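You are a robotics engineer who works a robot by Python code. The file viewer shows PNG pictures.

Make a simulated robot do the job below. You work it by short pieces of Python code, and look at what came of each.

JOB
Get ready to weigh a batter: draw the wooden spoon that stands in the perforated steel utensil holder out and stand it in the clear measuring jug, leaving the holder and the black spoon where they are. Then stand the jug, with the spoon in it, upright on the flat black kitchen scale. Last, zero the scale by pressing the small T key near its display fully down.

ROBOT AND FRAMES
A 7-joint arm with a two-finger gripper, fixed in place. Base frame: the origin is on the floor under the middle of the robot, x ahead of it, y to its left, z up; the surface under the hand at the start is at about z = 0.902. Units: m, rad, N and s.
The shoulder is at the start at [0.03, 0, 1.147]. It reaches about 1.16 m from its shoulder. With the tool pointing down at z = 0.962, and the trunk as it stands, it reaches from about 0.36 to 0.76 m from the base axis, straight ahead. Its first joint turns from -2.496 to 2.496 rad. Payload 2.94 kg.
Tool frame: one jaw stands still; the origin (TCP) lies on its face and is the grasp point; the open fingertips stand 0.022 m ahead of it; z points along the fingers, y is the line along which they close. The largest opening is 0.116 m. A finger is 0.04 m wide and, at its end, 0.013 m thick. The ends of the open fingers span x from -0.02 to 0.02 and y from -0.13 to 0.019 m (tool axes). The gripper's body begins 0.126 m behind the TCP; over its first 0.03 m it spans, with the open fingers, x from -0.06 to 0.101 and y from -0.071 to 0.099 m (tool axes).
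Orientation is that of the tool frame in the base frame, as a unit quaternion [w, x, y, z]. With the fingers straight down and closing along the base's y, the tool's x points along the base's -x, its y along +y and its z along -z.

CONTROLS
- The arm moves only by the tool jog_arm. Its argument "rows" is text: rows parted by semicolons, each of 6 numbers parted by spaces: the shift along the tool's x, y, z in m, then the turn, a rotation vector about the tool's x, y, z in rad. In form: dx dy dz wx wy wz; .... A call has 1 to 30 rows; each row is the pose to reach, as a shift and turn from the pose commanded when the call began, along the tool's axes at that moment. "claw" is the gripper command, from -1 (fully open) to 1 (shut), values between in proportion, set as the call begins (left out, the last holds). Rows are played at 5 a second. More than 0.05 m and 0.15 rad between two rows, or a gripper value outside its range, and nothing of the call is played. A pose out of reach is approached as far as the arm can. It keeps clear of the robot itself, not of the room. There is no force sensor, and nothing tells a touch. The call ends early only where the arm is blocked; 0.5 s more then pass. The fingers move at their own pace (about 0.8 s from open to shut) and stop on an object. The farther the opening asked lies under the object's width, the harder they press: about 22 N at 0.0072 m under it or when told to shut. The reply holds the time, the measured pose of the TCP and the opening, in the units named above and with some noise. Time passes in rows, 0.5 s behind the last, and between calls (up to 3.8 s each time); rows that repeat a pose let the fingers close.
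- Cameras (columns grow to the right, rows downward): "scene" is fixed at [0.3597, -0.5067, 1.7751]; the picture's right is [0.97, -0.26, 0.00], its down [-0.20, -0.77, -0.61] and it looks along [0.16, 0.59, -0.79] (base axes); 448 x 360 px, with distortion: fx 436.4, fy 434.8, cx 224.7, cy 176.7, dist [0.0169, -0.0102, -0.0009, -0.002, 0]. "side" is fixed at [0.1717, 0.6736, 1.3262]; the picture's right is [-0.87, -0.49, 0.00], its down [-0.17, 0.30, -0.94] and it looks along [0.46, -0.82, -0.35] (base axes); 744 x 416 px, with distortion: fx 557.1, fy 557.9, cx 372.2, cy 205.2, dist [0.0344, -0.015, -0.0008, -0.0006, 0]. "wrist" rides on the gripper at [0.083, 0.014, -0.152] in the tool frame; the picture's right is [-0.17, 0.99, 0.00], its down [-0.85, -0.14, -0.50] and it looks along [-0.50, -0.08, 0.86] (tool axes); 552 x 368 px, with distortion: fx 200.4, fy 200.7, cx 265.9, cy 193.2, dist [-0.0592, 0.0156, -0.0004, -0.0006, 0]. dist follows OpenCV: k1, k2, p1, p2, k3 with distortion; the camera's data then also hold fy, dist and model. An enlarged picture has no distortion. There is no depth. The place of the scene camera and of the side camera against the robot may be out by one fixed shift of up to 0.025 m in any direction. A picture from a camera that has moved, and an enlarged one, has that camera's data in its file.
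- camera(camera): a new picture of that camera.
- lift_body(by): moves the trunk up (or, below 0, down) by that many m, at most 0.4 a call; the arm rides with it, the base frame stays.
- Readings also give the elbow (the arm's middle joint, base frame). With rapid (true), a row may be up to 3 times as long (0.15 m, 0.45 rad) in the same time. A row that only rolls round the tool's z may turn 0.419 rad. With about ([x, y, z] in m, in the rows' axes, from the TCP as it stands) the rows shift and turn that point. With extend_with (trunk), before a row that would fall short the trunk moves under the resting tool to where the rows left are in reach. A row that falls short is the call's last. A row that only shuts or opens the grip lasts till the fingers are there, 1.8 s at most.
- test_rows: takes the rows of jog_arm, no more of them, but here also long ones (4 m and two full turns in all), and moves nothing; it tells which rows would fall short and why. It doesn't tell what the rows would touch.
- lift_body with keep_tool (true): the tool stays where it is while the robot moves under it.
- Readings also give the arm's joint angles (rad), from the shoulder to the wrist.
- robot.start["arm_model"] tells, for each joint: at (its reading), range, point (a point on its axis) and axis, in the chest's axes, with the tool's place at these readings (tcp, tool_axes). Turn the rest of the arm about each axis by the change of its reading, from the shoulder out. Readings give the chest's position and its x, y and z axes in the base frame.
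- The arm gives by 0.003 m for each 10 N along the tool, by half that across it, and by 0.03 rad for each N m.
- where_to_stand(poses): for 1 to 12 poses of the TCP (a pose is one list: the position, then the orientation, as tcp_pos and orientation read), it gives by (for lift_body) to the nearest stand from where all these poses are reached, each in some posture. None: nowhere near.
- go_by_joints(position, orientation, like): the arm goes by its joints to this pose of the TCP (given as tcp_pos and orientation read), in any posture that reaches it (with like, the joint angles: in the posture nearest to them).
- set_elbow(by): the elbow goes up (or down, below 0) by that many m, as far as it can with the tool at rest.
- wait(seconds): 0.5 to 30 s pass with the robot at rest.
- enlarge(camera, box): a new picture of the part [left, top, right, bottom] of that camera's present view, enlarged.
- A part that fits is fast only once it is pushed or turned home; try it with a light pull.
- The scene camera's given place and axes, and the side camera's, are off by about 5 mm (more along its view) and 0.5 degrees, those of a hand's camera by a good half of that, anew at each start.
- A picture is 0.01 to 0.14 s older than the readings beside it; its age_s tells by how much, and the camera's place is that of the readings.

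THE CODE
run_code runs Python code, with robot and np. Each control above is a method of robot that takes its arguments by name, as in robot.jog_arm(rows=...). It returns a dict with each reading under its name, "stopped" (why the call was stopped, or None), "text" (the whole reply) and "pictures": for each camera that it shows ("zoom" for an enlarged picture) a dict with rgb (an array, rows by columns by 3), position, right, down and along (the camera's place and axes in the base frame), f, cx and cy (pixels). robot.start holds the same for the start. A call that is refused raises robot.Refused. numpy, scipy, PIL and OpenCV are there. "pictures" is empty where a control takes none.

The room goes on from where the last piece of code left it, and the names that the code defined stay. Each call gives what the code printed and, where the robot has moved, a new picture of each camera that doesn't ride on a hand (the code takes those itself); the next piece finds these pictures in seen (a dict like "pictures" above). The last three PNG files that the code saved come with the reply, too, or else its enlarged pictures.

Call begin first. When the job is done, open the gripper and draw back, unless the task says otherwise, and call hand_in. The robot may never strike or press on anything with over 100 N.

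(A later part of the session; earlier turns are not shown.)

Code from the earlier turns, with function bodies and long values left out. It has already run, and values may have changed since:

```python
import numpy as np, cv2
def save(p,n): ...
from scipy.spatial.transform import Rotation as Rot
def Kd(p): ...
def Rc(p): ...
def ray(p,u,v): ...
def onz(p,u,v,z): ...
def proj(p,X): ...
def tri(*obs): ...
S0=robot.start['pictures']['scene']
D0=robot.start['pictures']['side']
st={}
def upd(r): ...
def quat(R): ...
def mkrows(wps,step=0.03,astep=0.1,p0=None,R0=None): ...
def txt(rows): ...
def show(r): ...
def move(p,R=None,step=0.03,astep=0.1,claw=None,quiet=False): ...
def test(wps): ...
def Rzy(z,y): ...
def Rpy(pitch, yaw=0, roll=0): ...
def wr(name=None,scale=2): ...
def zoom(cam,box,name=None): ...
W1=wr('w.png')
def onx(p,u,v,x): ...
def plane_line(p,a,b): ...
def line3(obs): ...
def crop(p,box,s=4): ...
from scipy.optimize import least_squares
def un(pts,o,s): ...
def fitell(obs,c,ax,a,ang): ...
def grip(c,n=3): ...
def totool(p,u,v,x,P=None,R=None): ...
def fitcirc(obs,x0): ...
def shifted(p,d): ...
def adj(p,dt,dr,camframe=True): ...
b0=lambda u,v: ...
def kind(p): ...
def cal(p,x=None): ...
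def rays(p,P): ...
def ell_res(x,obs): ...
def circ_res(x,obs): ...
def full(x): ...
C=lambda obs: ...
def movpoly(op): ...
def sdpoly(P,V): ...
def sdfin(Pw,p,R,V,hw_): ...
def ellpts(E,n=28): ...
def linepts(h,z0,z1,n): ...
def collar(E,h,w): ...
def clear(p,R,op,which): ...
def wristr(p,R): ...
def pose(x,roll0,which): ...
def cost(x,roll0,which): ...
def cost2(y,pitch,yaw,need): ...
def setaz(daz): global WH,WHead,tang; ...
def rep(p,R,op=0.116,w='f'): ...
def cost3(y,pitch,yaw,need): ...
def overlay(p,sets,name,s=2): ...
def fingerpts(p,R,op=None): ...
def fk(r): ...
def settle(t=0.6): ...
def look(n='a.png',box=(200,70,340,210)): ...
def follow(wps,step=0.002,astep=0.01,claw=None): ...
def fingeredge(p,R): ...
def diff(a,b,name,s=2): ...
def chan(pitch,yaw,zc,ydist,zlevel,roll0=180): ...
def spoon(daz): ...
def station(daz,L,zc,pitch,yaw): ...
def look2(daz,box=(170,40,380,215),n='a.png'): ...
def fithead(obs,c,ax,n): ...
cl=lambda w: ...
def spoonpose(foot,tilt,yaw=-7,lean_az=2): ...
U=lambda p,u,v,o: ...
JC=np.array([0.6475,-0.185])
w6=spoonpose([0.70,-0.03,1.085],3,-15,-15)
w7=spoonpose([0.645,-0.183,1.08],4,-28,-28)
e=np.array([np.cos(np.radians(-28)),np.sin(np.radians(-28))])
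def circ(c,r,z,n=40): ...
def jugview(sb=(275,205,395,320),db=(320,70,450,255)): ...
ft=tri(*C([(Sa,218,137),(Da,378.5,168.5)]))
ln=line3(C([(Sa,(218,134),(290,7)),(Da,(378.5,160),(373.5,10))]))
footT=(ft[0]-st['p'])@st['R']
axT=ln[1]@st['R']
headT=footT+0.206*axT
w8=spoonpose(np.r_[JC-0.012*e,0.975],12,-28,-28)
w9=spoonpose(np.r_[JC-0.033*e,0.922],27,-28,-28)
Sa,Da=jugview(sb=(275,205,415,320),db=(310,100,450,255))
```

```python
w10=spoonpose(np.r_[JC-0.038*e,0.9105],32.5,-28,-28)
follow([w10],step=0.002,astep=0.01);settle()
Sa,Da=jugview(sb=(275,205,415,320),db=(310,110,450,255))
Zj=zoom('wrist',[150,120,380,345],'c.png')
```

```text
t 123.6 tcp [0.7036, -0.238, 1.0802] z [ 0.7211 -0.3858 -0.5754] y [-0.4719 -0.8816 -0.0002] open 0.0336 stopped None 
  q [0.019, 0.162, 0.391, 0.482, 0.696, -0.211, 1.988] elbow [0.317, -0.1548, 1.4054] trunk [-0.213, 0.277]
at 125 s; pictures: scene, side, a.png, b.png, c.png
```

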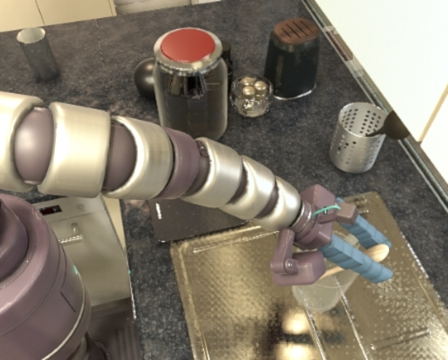

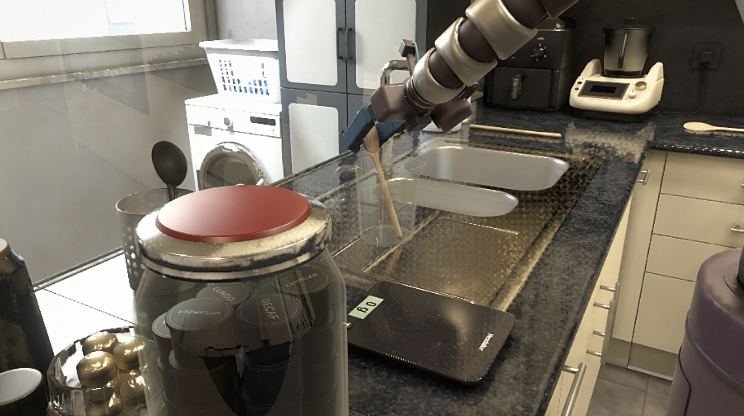

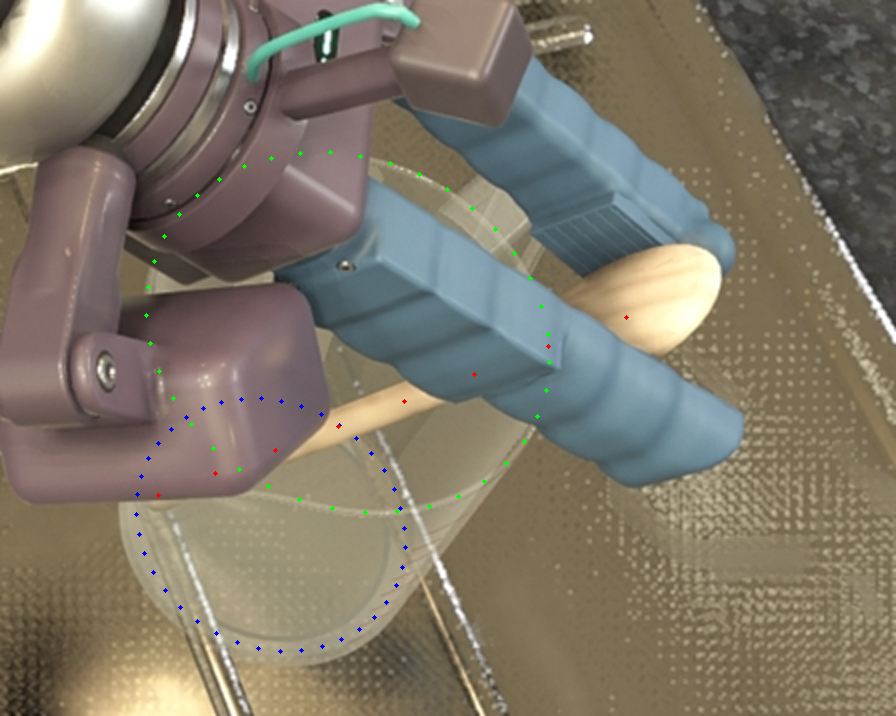

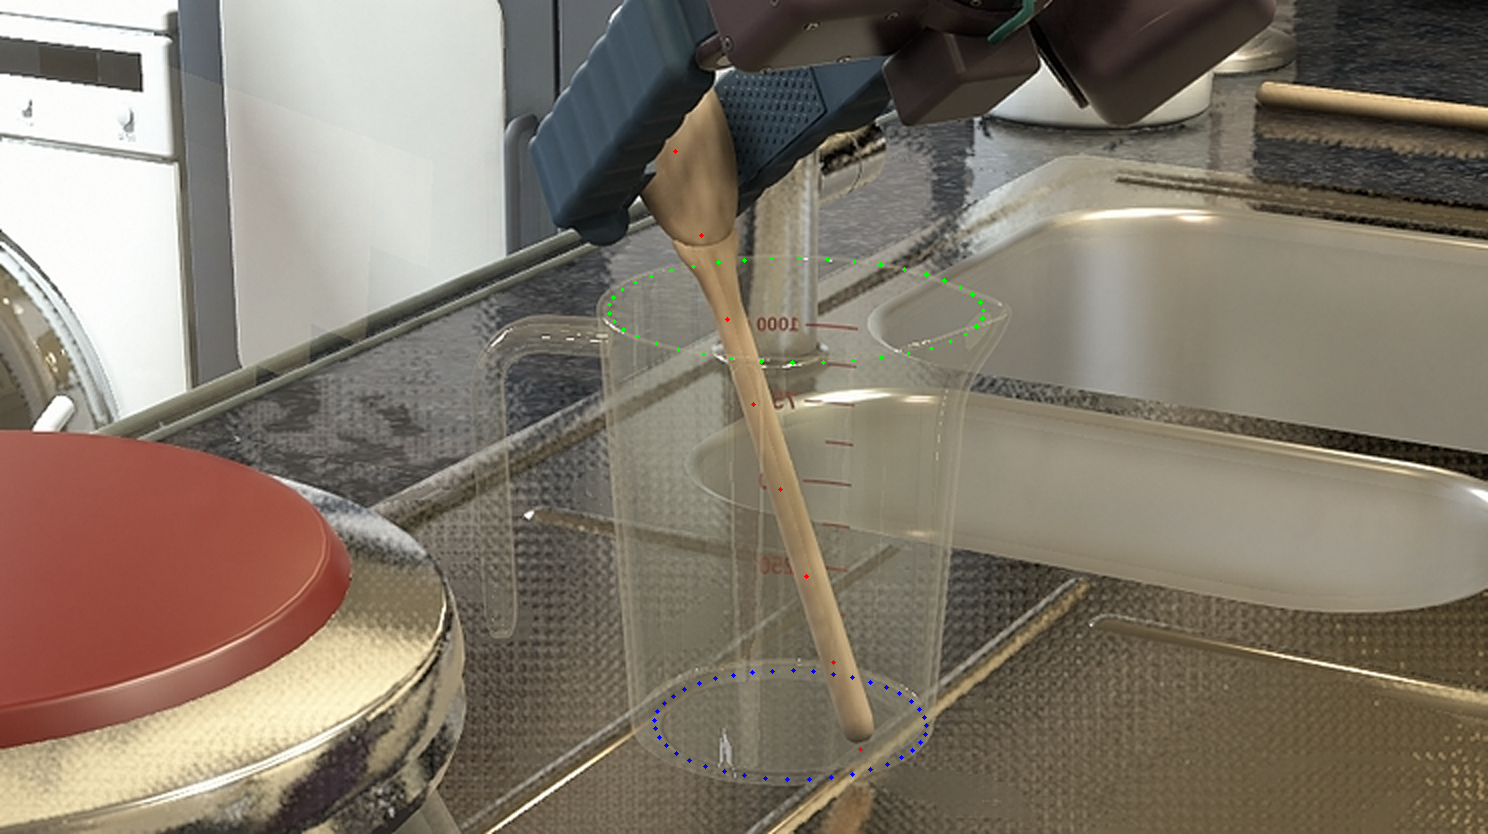

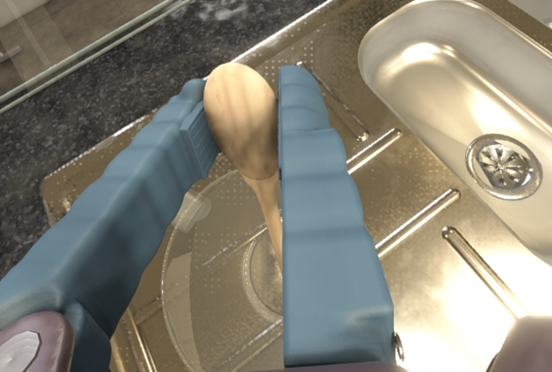

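```python
follow([(st['p']+[0,0,-0.003],st['R'])],step=0.001)
grip(cl(0.042),4);grip(cl(0.056),4);settle()
Sa,Da=jugview(sb=(275,205,415,320),db=(310,110,450,255))
Zj=zoom('wrist',[150,120,380,345],'c.png')
```

```text
t 125.4 tcp [0.7034, -0.2385, 1.0765] z [ 0.7195 -0.3865 -0.577 ] y [-0.4736 -0.8807 -0.0007] open 0.0336 stopped None 
  q [0.019, 0.164, 0.394, 0.482, 0.689, -0.213, 1.99] elbow [0.3185, -0.1598, 1.4047] trunk [-0.213, 0.277]
opening 0.0412 None
opening 0.0559 None
at 129 s; pictures: scene, side, a.png, b.png, c.png
```

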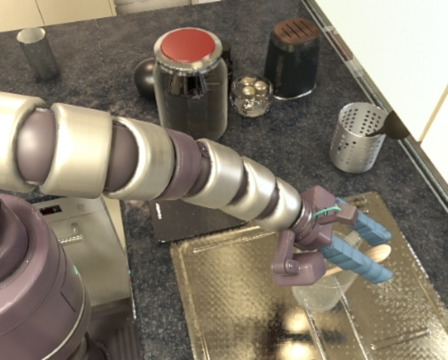

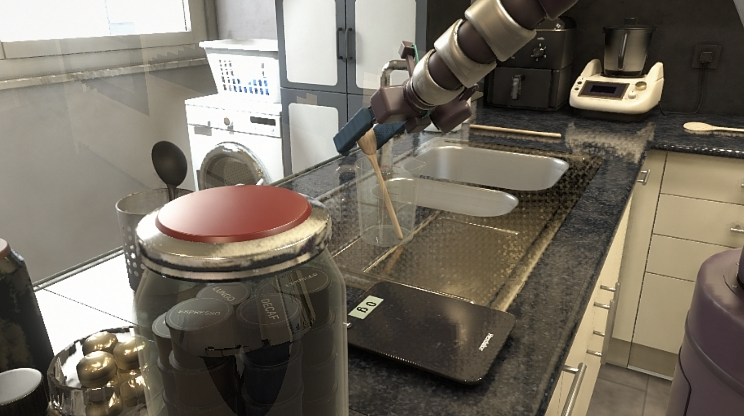

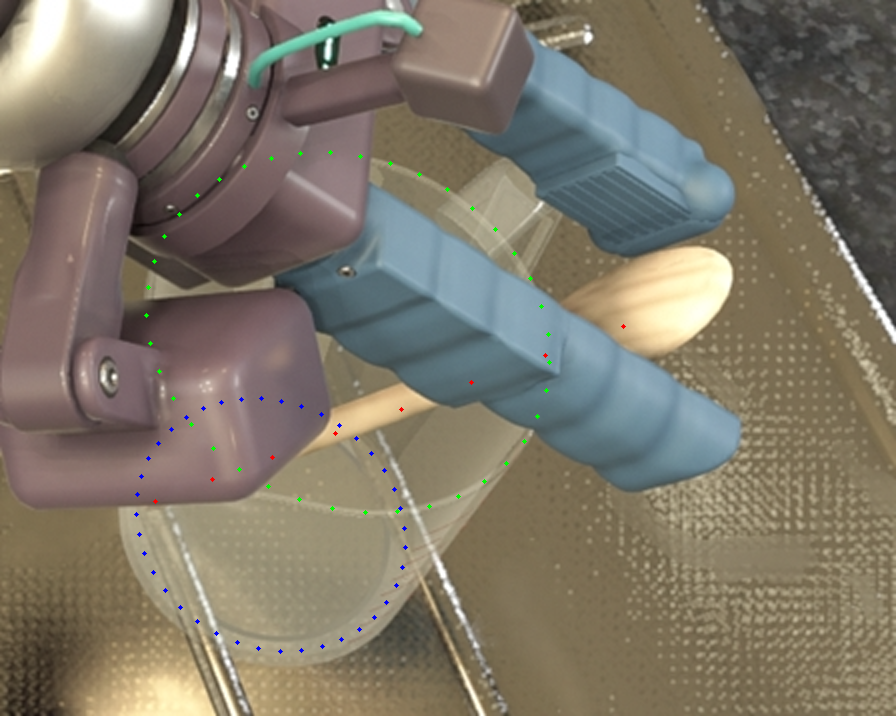

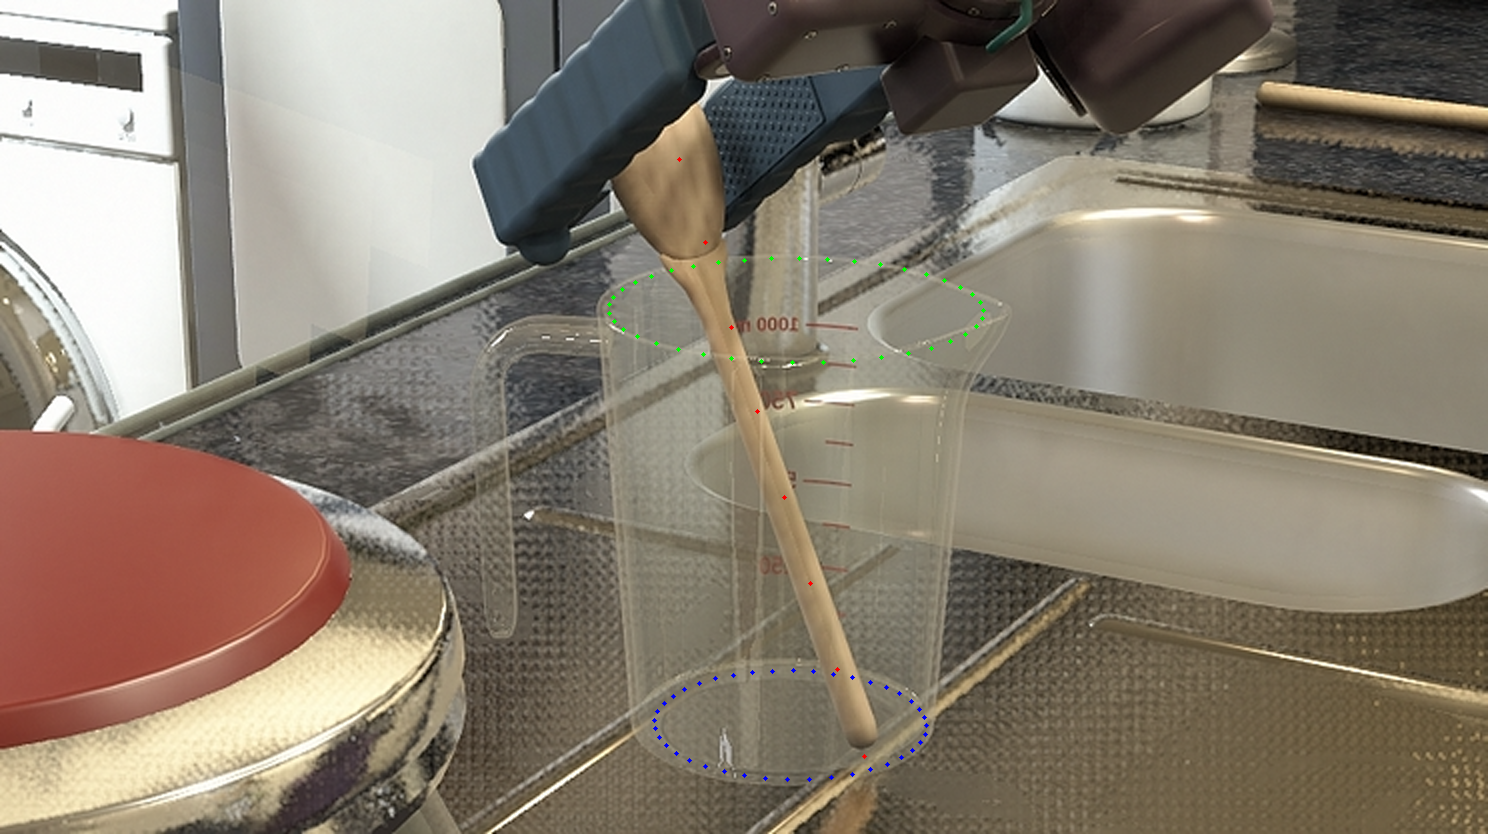

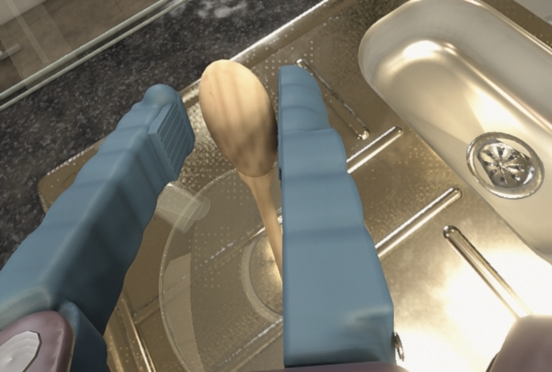

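```python
R=st['R'];follow([(st['p']+0.003*R[:,1]-0.005*R[:,2],R),(st['p']+0.003*R[:,1]-0.06*R[:,2]+[0,0,0.015],R)],step=0.006)
def jugpose(c,azd,r,z,taper=4):
    a=np.radians(azd);o=np.array([np.cos(a),np.sin(a),0]);t=np.radians(taper)
    R=Rzy(-np.cos(t)*np.array([0,0,1])-np.sin(t)*o,-o);return np.r_[c,z]+r*o,R
SC=np.array([0.44,0.08])
g0=jugpose(JC,140,0.052,1.09);g1=jugpose(JC,140,0.052,1.02);g2=jugpose(JC,140,0.052,1.07);g3=jugpose(SC,85,0.052,1.07);g4=jugpose(SC,85,0.052,1.035)
mid=([0.60,-0.17,1.14],Rpy(25,10,180))
test([mid,g0,g1,g2,g3,g4])
print(robot.where_to_stand(poses=[list(p)+quat(R) for p,R in (g0,g1,g3,g4)])['text'])
```

```text
t 131.7 tcp [0.6601, -0.2176, 1.124] z [ 0.7195 -0.3865 -0.577 ] y [-0.4736 -0.8807 -0.0007] open 0.0559 stopped None 
  q [0.075, 0.101, 0.346, 0.529, 0.829, -0.225, 1.948] elbow [0.272, -0.1431, 1.4499] trunk [-0.213, 0.277]
every row is in reach
by: 0.0
at 132 s; pictures: scene, side
```

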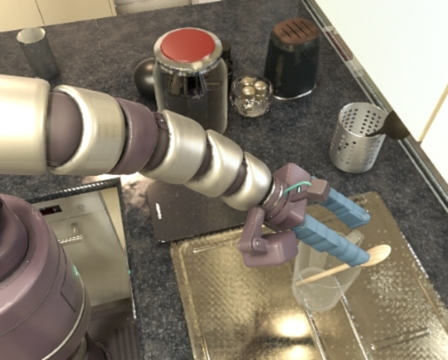

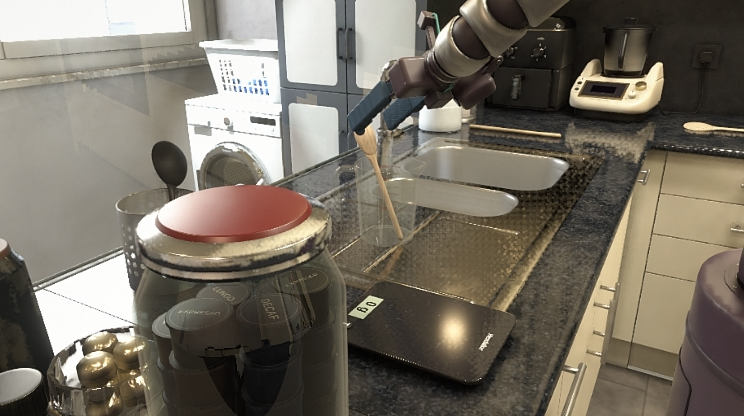

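```python
for u,v in [(300,0),(418,143)]: print([onz(cal(S0),u,v,z) for z in (1.43,1.45,1.47)])
move(*mid,step=0.02,astep=0.07,claw=cl(0.04),quiet=True)
gp=jugpose(JC,140,0.085,1.10,8)
move(*gp,step=0.015,astep=0.07);settle()
Wj1=wr('w.png')
c=proj(cal(Wj1),np.r_[JC,1.0])[0];print(c)
Zj1=zoom('wrist',[c[0]-110,c[1]-85,c[0]+110,c[1]+85])
overlay(Zj1,[(circ(JC,0.059,1.0476),(0,255,0)),(circ(JC,0.041,0.905),(0,0,255))],'a.png')
```

```text
[array([0.6261, 0.0457, 1.43  ]), array([0.6114, 0.0141, 1.45  ]), array([ 0.5967, -0.0174,  1.47  ])]
[array([ 0.6471, -0.2501,  1.43  ]), array([ 0.6312, -0.2646,  1.45  ]), array([ 0.6153, -0.279 ,  1.47  ])]
t 137.6 tcp [0.5808, -0.1301, 1.1004] z [ 0.108  -0.0906 -0.99  ] y [ 0.756  -0.6392  0.141 ] open 0.0398 stopped None 
  q [0.826, 0.127, -0.464, 0.264, 0.799, 0.461, 1.862] elbow [0.341, -0.0088, 1.4599] trunk [-0.213, 0.277]
[322.1703 142.6935]
at 139 s; pictures: scene, side, w.png, a.png
```

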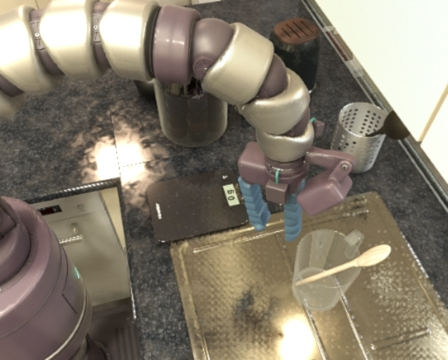

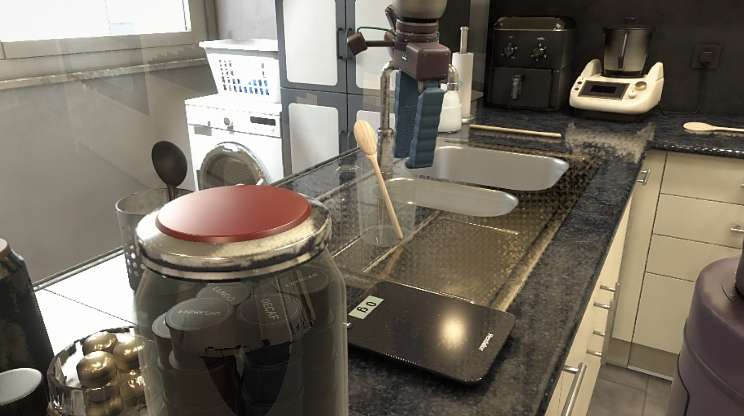

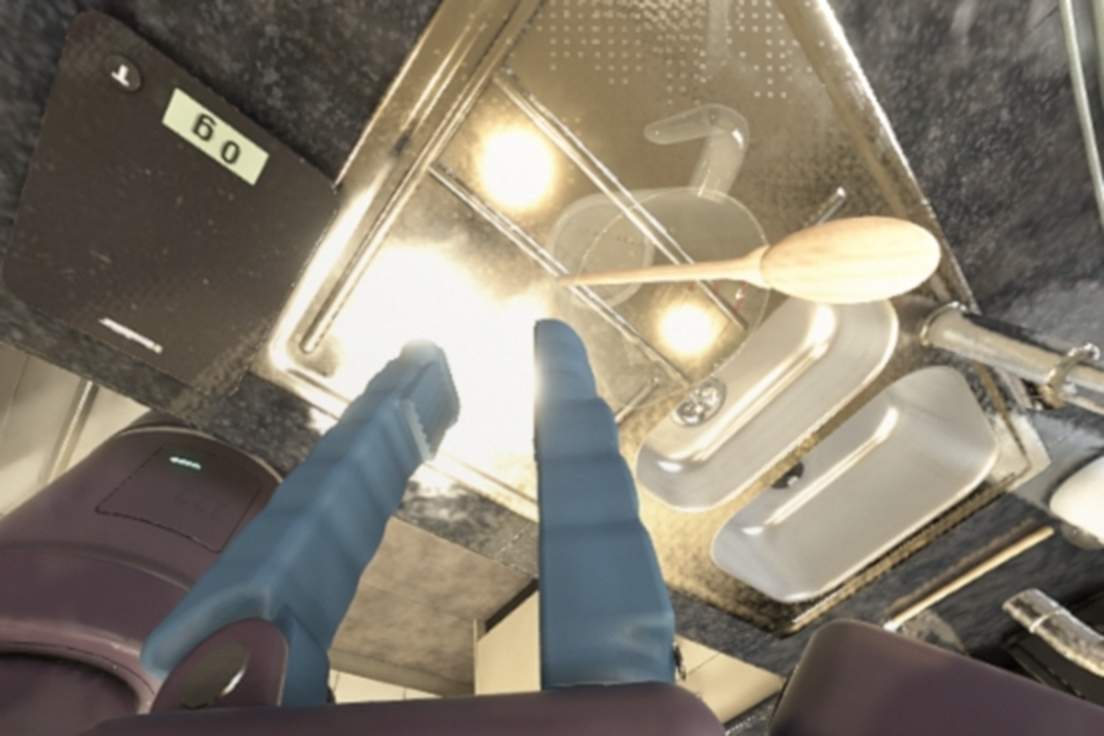

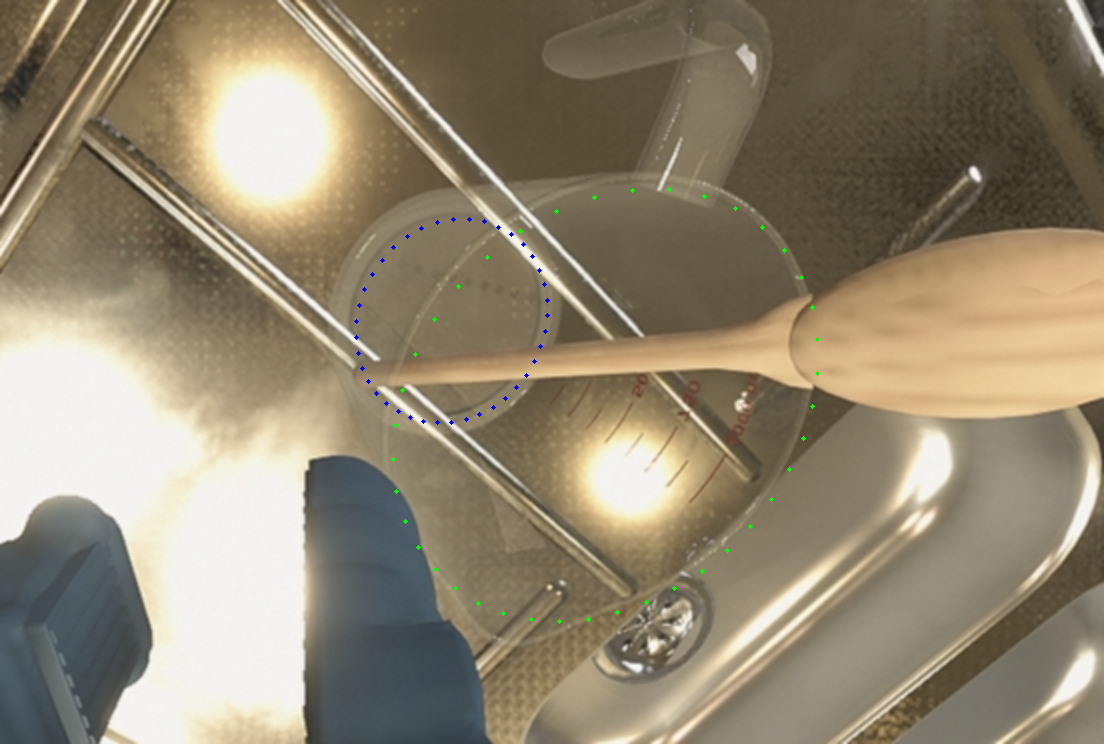

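```python
ob=[(Zj1,un([(385,450),(400,365),(440,285),(500,222),(580,187),(660,178),(730,195),(785,250),(808,400),(785,465),(740,530),(680,578)],(0,0),2))]
f=least_squares(lambda x:circ_res(np.r_[x[0],x[1],1.0476,x[2]],C(ob)),[0.645,-0.185,0.059],x_scale=0.01);print(f.x,np.std(f.fun))
JC=f.x[:2].copy()
g0=jugpose(JC,140,0.046,1.078,5);g1=jugpose(JC,140,0.044,1.022,4)
move(*g0,step=0.008,astep=0.03,claw=cl(0.034));settle()
Zj2=zoom('wrist',[200,90,400,240])
overlay(Zj2,[(circ(JC,0.0595,1.0476),(0,255,0)),(circ(JC,0.041,0.905),(0,0,255))],'a.png')
Sa=zoom('scene',[255,165,405,320],'b.png')
```

```text
[ 0.6478 -0.182   0.0595] 0.00043819569320153535
t 140.3 tcp [0.6142, -0.153, 1.0775] z [ 0.0656 -0.0554 -0.9963] y [ 0.7644 -0.639   0.0858] open 0.0339 stopped None 
  q [0.922, 0.208, -0.454, 0.176, 0.656, 0.497, 1.988] elbow [0.3785, -0.0718, 1.4311] trunk [-0.203, 0.287]
at 141 s; pictures: scene, side, a.png, b.png
```

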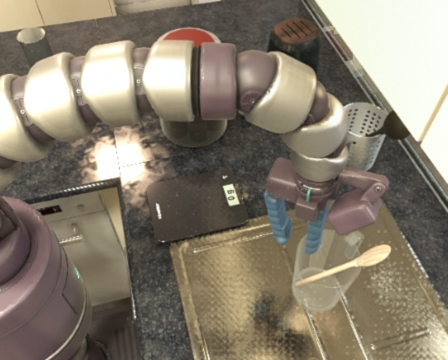

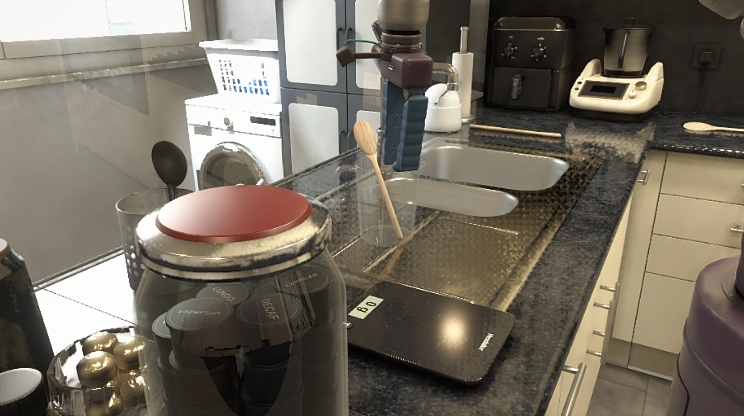

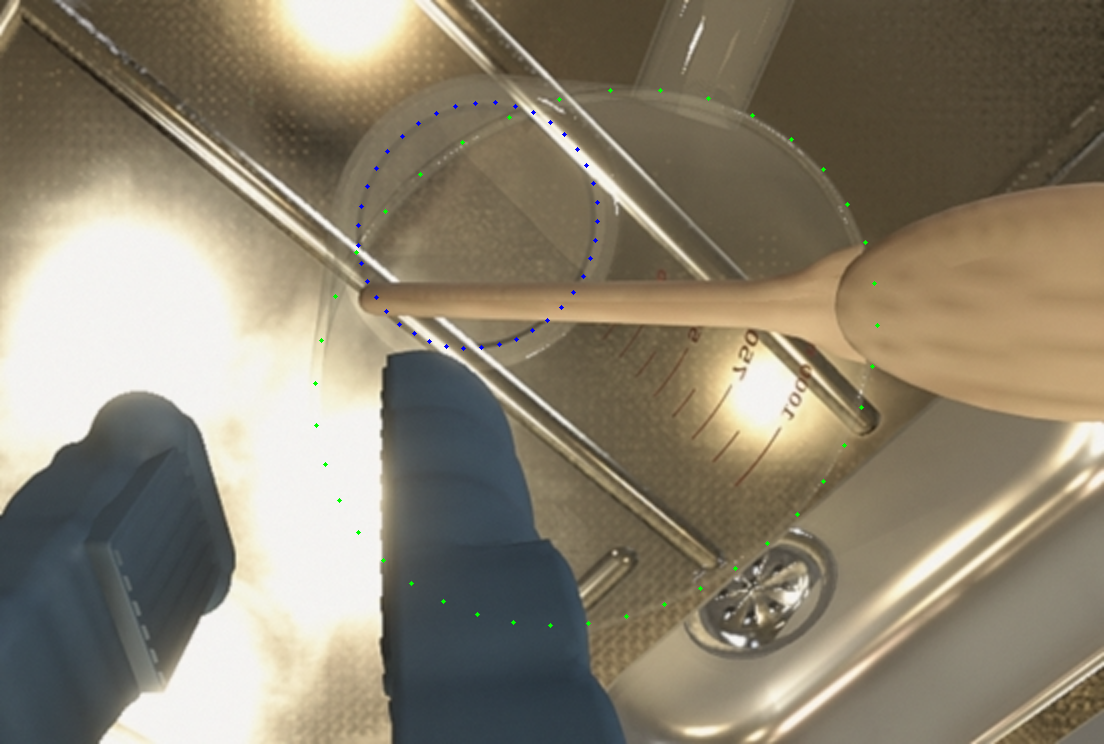

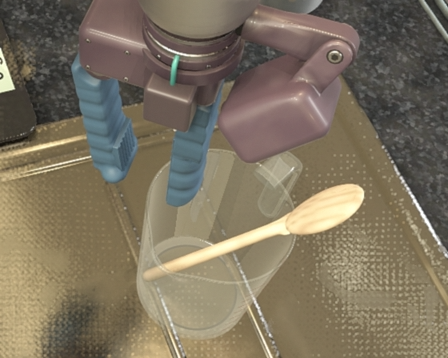

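```python
move(*jugpose(JC,140,0.044,1.024,4),step=0.006,astep=0.03,quiet=True)
g1=jugpose(JC,140,0.0515,1.024,4)
move(*g1,step=0.002);settle()
Zj3=zoom('wrist',[200,90,400,260])
overlay(Zj3,[(circ(JC,0.0595,1.0476),(0,255,0)),(circ(JC,0.041,0.905),(0,0,255))],'a.png')
Sa=zoom('scene',[255,185,405,320],'b.png');Db=zoom('side',[320,100,450,255],'c.png')
```

```text
t 144.5 tcp [0.6092, -0.1496, 1.0235] z [ 0.056  -0.0489 -0.9972] y [ 0.7651 -0.6396  0.0743] open 0.0339 stopped None 
  q [0.885, 0.216, -0.475, 0.216, 0.684, 0.447, 1.951] elbow [0.3871, -0.0662, 1.4038] trunk [-0.203, 0.287]
at 146 s; pictures: scene, side, a.png, b.png, c.png
```

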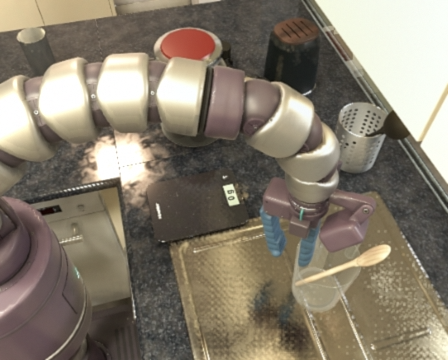

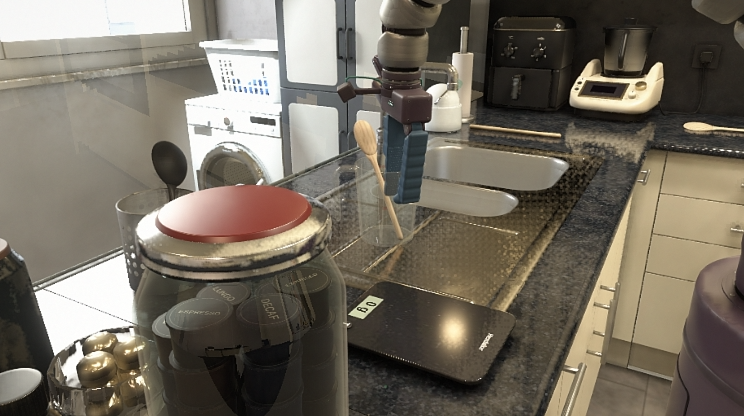

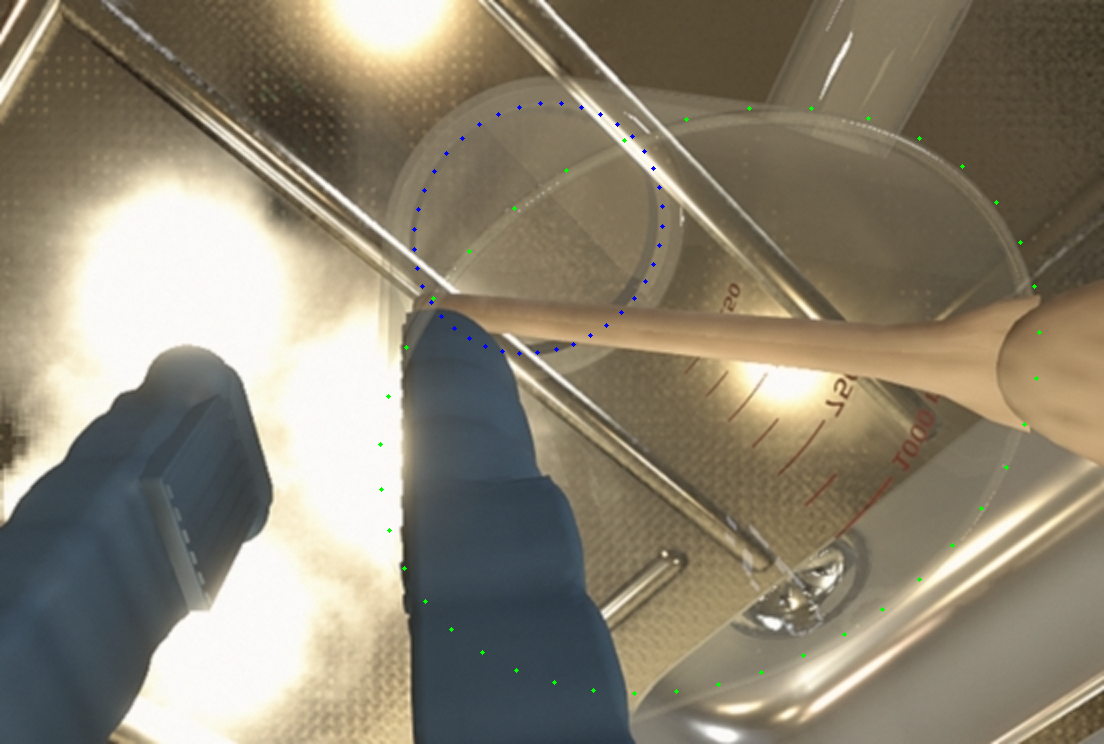

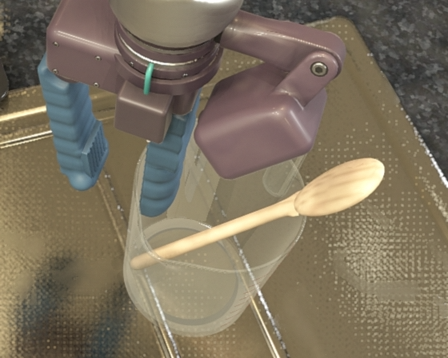

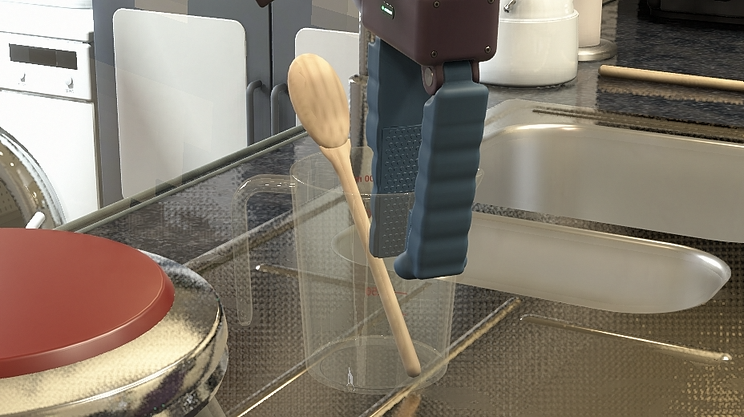

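```python
for w in (0.02,0.011,0.005): grip(cl(w),3)
grip(1,5);settle()
Zj4=zoom('wrist',[200,90,400,260]);Db2=zoom('side',[320,100,450,255]);diff(Db,Db2,'a.png',1)
pJ,RJ=st['p'].copy(),st['R'].copy()
follow([(pJ+[0,0,0.015],RJ)],step=0.002);settle()
Zj5=zoom('wrist',[200,90,400,260]);diff(Zj4,Zj5,'b.png');Db3=zoom('side',[320,100,450,255],'c.png')
```

```text
opening 0.0197 None
opening 0.0108 None
opening 0.0062 None
opening 0.0062 None
t 152.9 tcp [0.6099, -0.1484, 1.0377] z [ 0.0526 -0.0416 -0.9977] y [ 0.7666 -0.6386  0.067 ] open 0.0062 stopped None 
  q [0.885, 0.215, -0.463, 0.208, 0.674, 0.463, 1.958] elbow [0.3841, -0.0673, 1.4137] trunk [-0.203, 0.287]
at 154 s; pictures: scene, side, a.png, b.png, c.png
```

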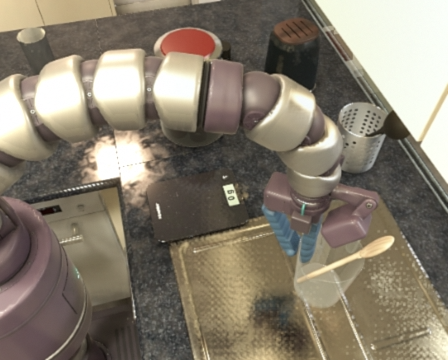

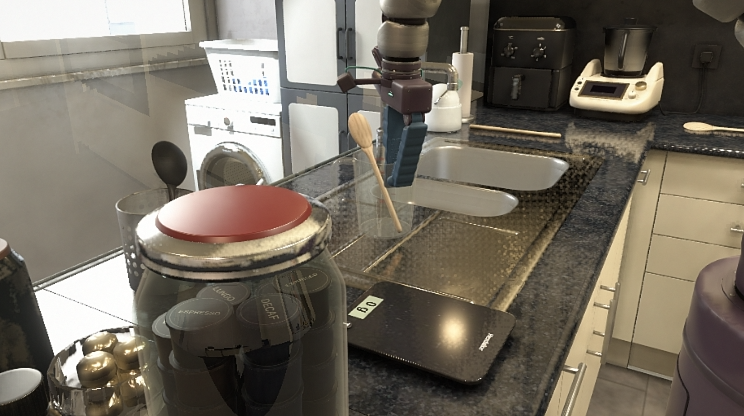

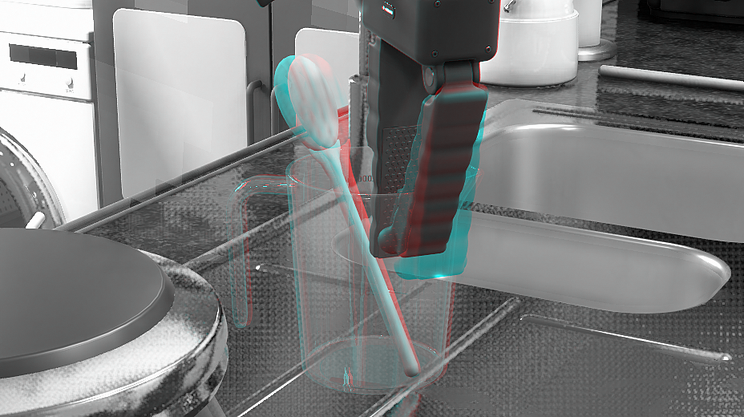

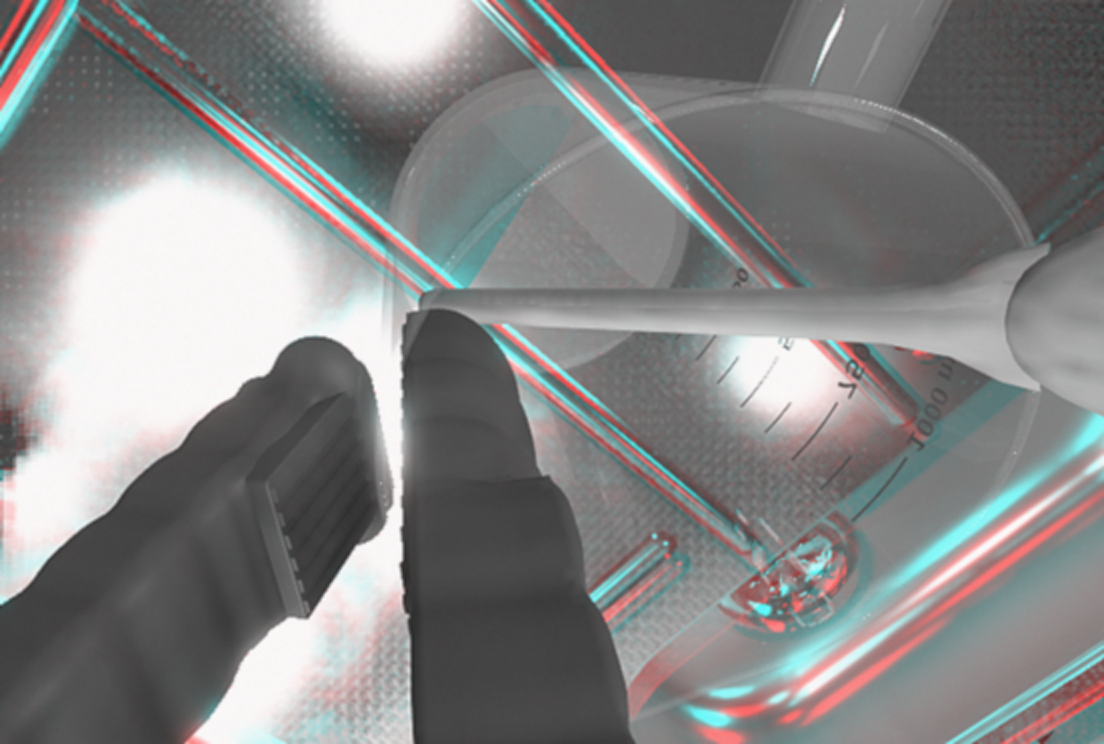

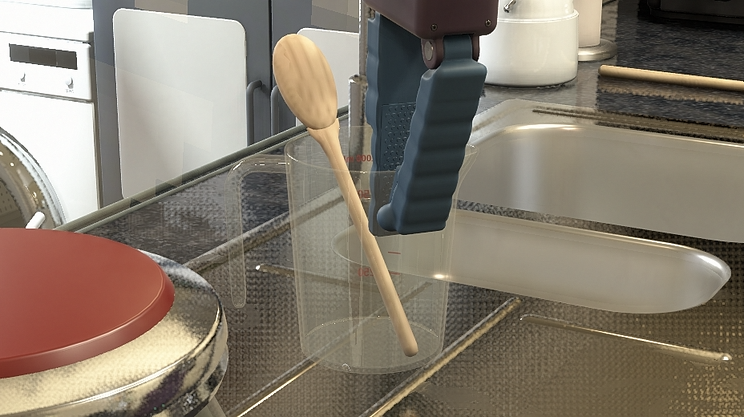

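```python
JCn=np.array([0.649,-0.181]);off=np.r_[JCn,pJ[2]]-pJ
def carry(c,dyaw,dz):
    Rz=Rot.from_euler('z',dyaw,degrees=True).as_matrix();return np.r_[c,pJ[2]+dz]-Rz@off,Rz@RJ
SC=np.array([0.441,0.081])
ws=[carry(JCn+[-0.02,0.015],0,0.045),carry((JCn+SC)/2,-30,0.052),carry(SC,-65,0.05),carry(SC,-65,0.015)]
print(ws[2][0]);test(ws)
move(*ws[0],step=0.007,quiet=True);move(*ws[1],step=0.012,astep=0.04,quiet=True);move(*ws[2],step=0.012,astep=0.04);settle()
def scaleview(n1='a.png',n2='b.png',dz=0):
    sets=[(circ(SC,0.05,0.92),(0,0,255))]
    a=zoom('scene',[135,120,285,255]);overlay(a,sets,n1);b=zoom('side',[330,170,540,395]);overlay(b,sets,n2);return a,b
Sa,Da=scaleview()
Wk=wr('w.png')
```

```text
[0.4526 0.1309 1.0722]
would fall short: row 3, 4 (row 3: joint 3, 7 at its end (1 is at the shoulder); short by 0.037 m and 0.157 rad; another posture of the arm reaches the last pose; with extend_with the robot looks for a place from which the rows are in reach)
t 162.6 tcp [0.4713, 0.1009, 1.0721] z [-0.0054 -0.0638 -0.9979] y [-0.1057 -0.9923  0.064 ] open 0.0062 stopped None 
  q [0.386, 0.021, -0.625, 0.354, 1.182, 0.515, 3.012] elbow [0.2551, 0.1737, 1.4297] trunk [-0.203, 0.287]
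at 164 s; pictures: scene, side, a.png, b.png, w.png
```

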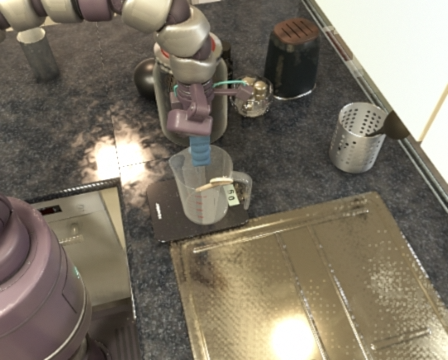

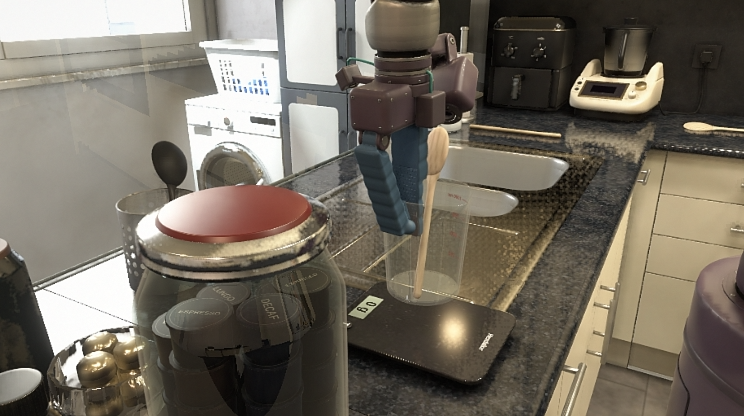

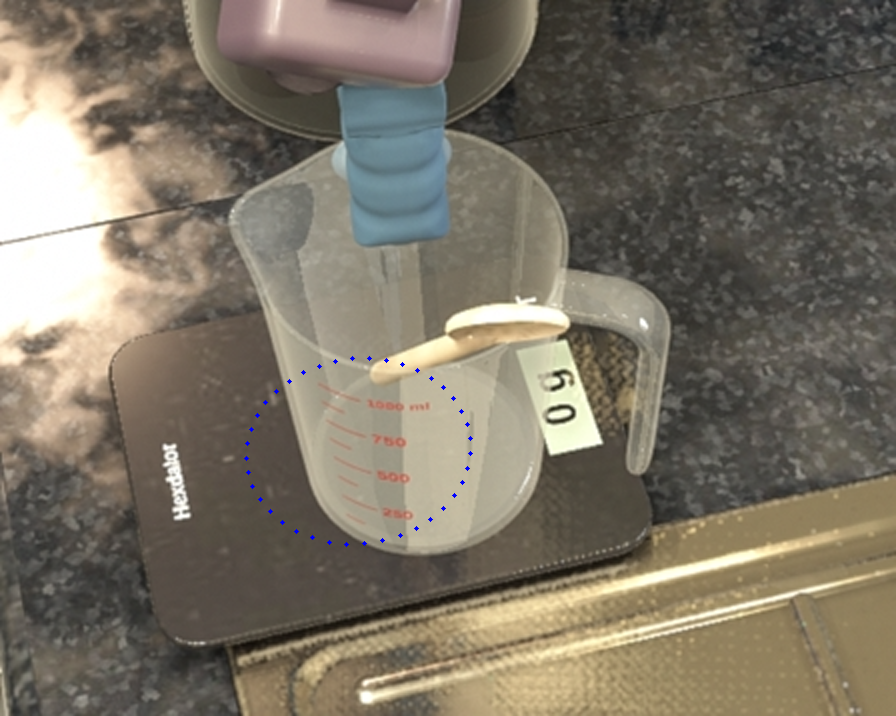

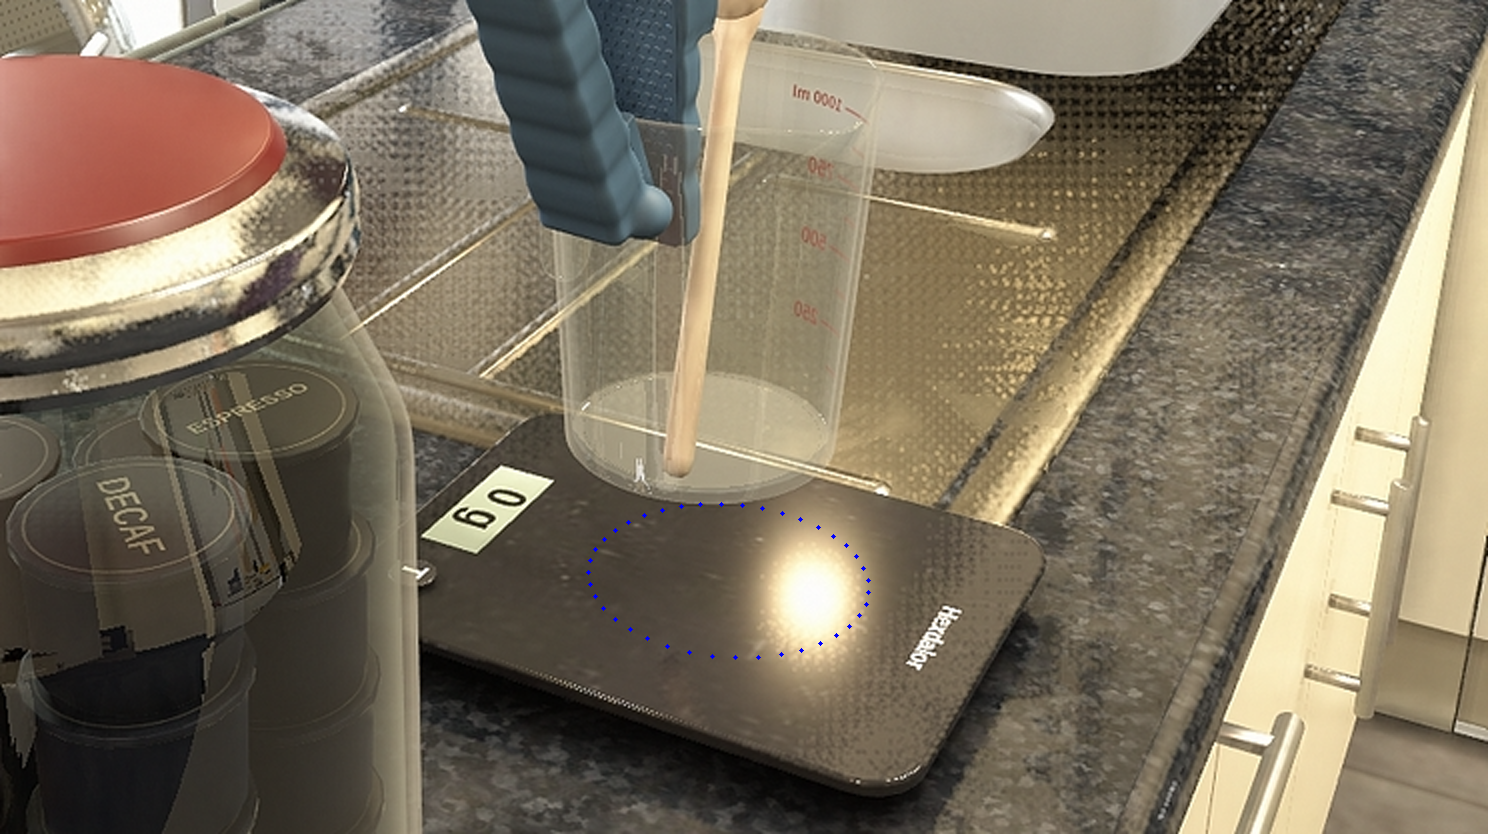

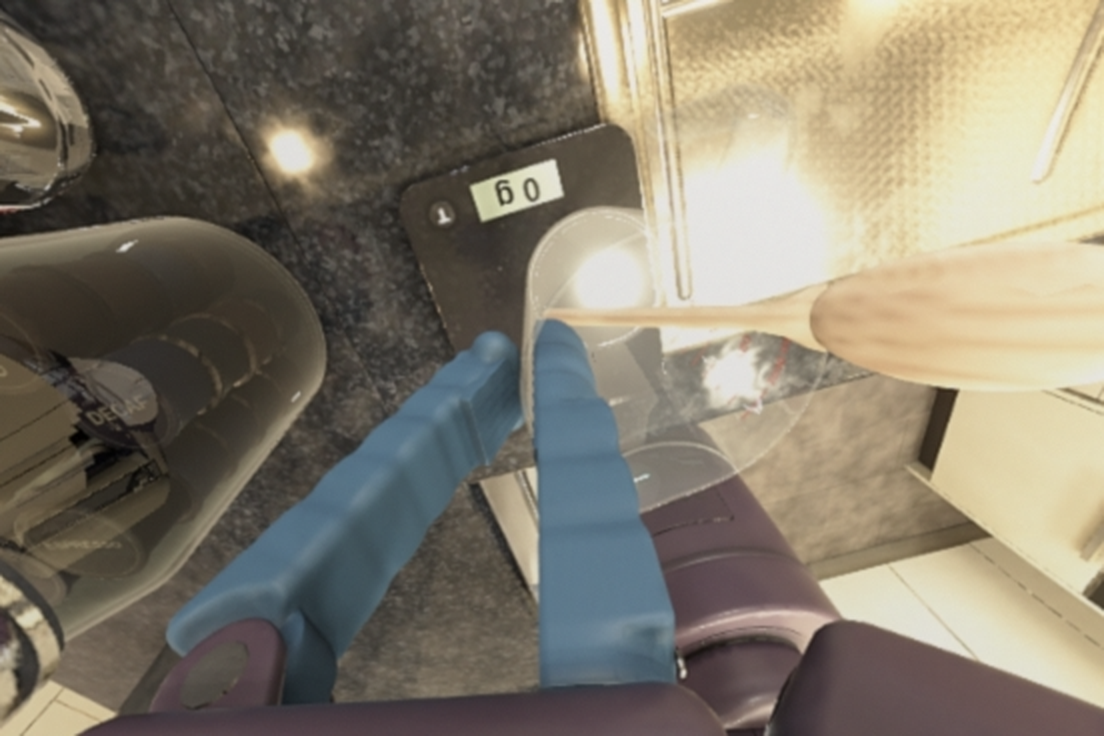

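```python
for dy in (-54,-50,-46,-42):
    print(dy,end=' ');test([carry(SC,dy,0.045),carry(SC,dy,0.014)])
```

```text
-54 every row is in reach
-50 every row is in reach
-46 every row is in reach
-42 every row is in reach
at 164 s; pictures: scene, side
```

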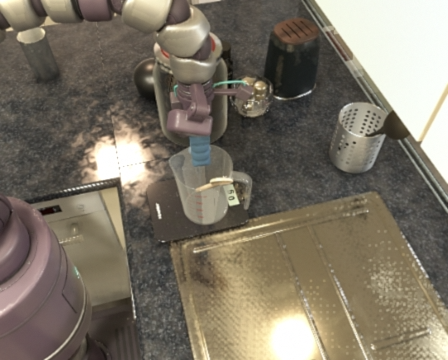

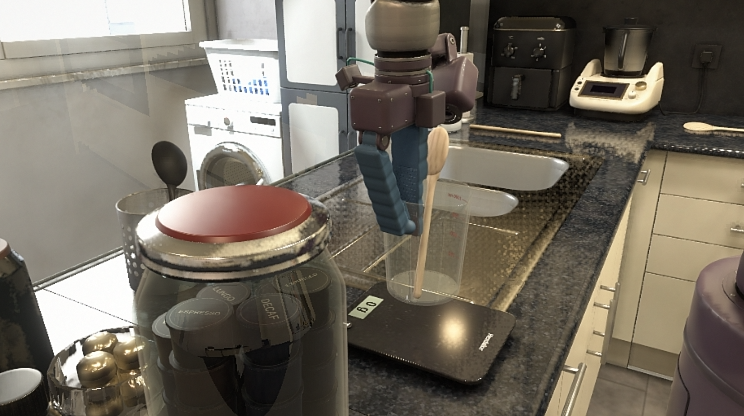

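```python
tg=carry(SC,-52,0.045);print(tg[0],tg[1][:,1])
move(*tg,step=0.005,astep=0.02);settle();show(st['r'])
if np.linalg.norm(st['p']-tg[0])<0.004:
    move(*carry(SC,-52,0.026),step=0.003,astep=0.02);settle()
Sa,Da=scaleview()
```

```text
[0.4411 0.1322 1.0672] [-0.0313 -0.9973  0.067 ]
t 166.6 tcp [0.44, 0.1297, 1.0667] z [ 0.0009 -0.072  -0.9974] y [-0.0301 -0.997   0.0719] open 0.0062 stopped None 
  q [0.124, 0.037, -0.545, 0.407, 1.023, 0.473, 3.009] elbow [0.224, 0.1908, 1.446] trunk [-0.203, 0.287]
t 167.7 tcp [0.4399, 0.1297, 1.0668] z [ 0.0049 -0.0721 -0.9974] y [-0.0302 -0.997   0.0719] open 0.0062 stopped None 
  q [0.124, 0.037, -0.545, 0.407, 1.025, 0.473, 3.009] elbow [0.224, 0.1908, 1.446] trunk [-0.203, 0.287]
t 169.5 tcp [0.4399, 0.1323, 1.0477] z [-0.003  -0.0659 -0.9978] y [-0.0299 -0.9974  0.066 ] open 0.0062 stopped None 
  q [0.096, 0.049, -0.545, 0.417, 1.038, 0.457, 3.004] elbow [0.2335, 0.1925, 1.4391] trunk [-0.203, 0.287]
at 171 s; pictures: scene, side, a.png, b.png
```

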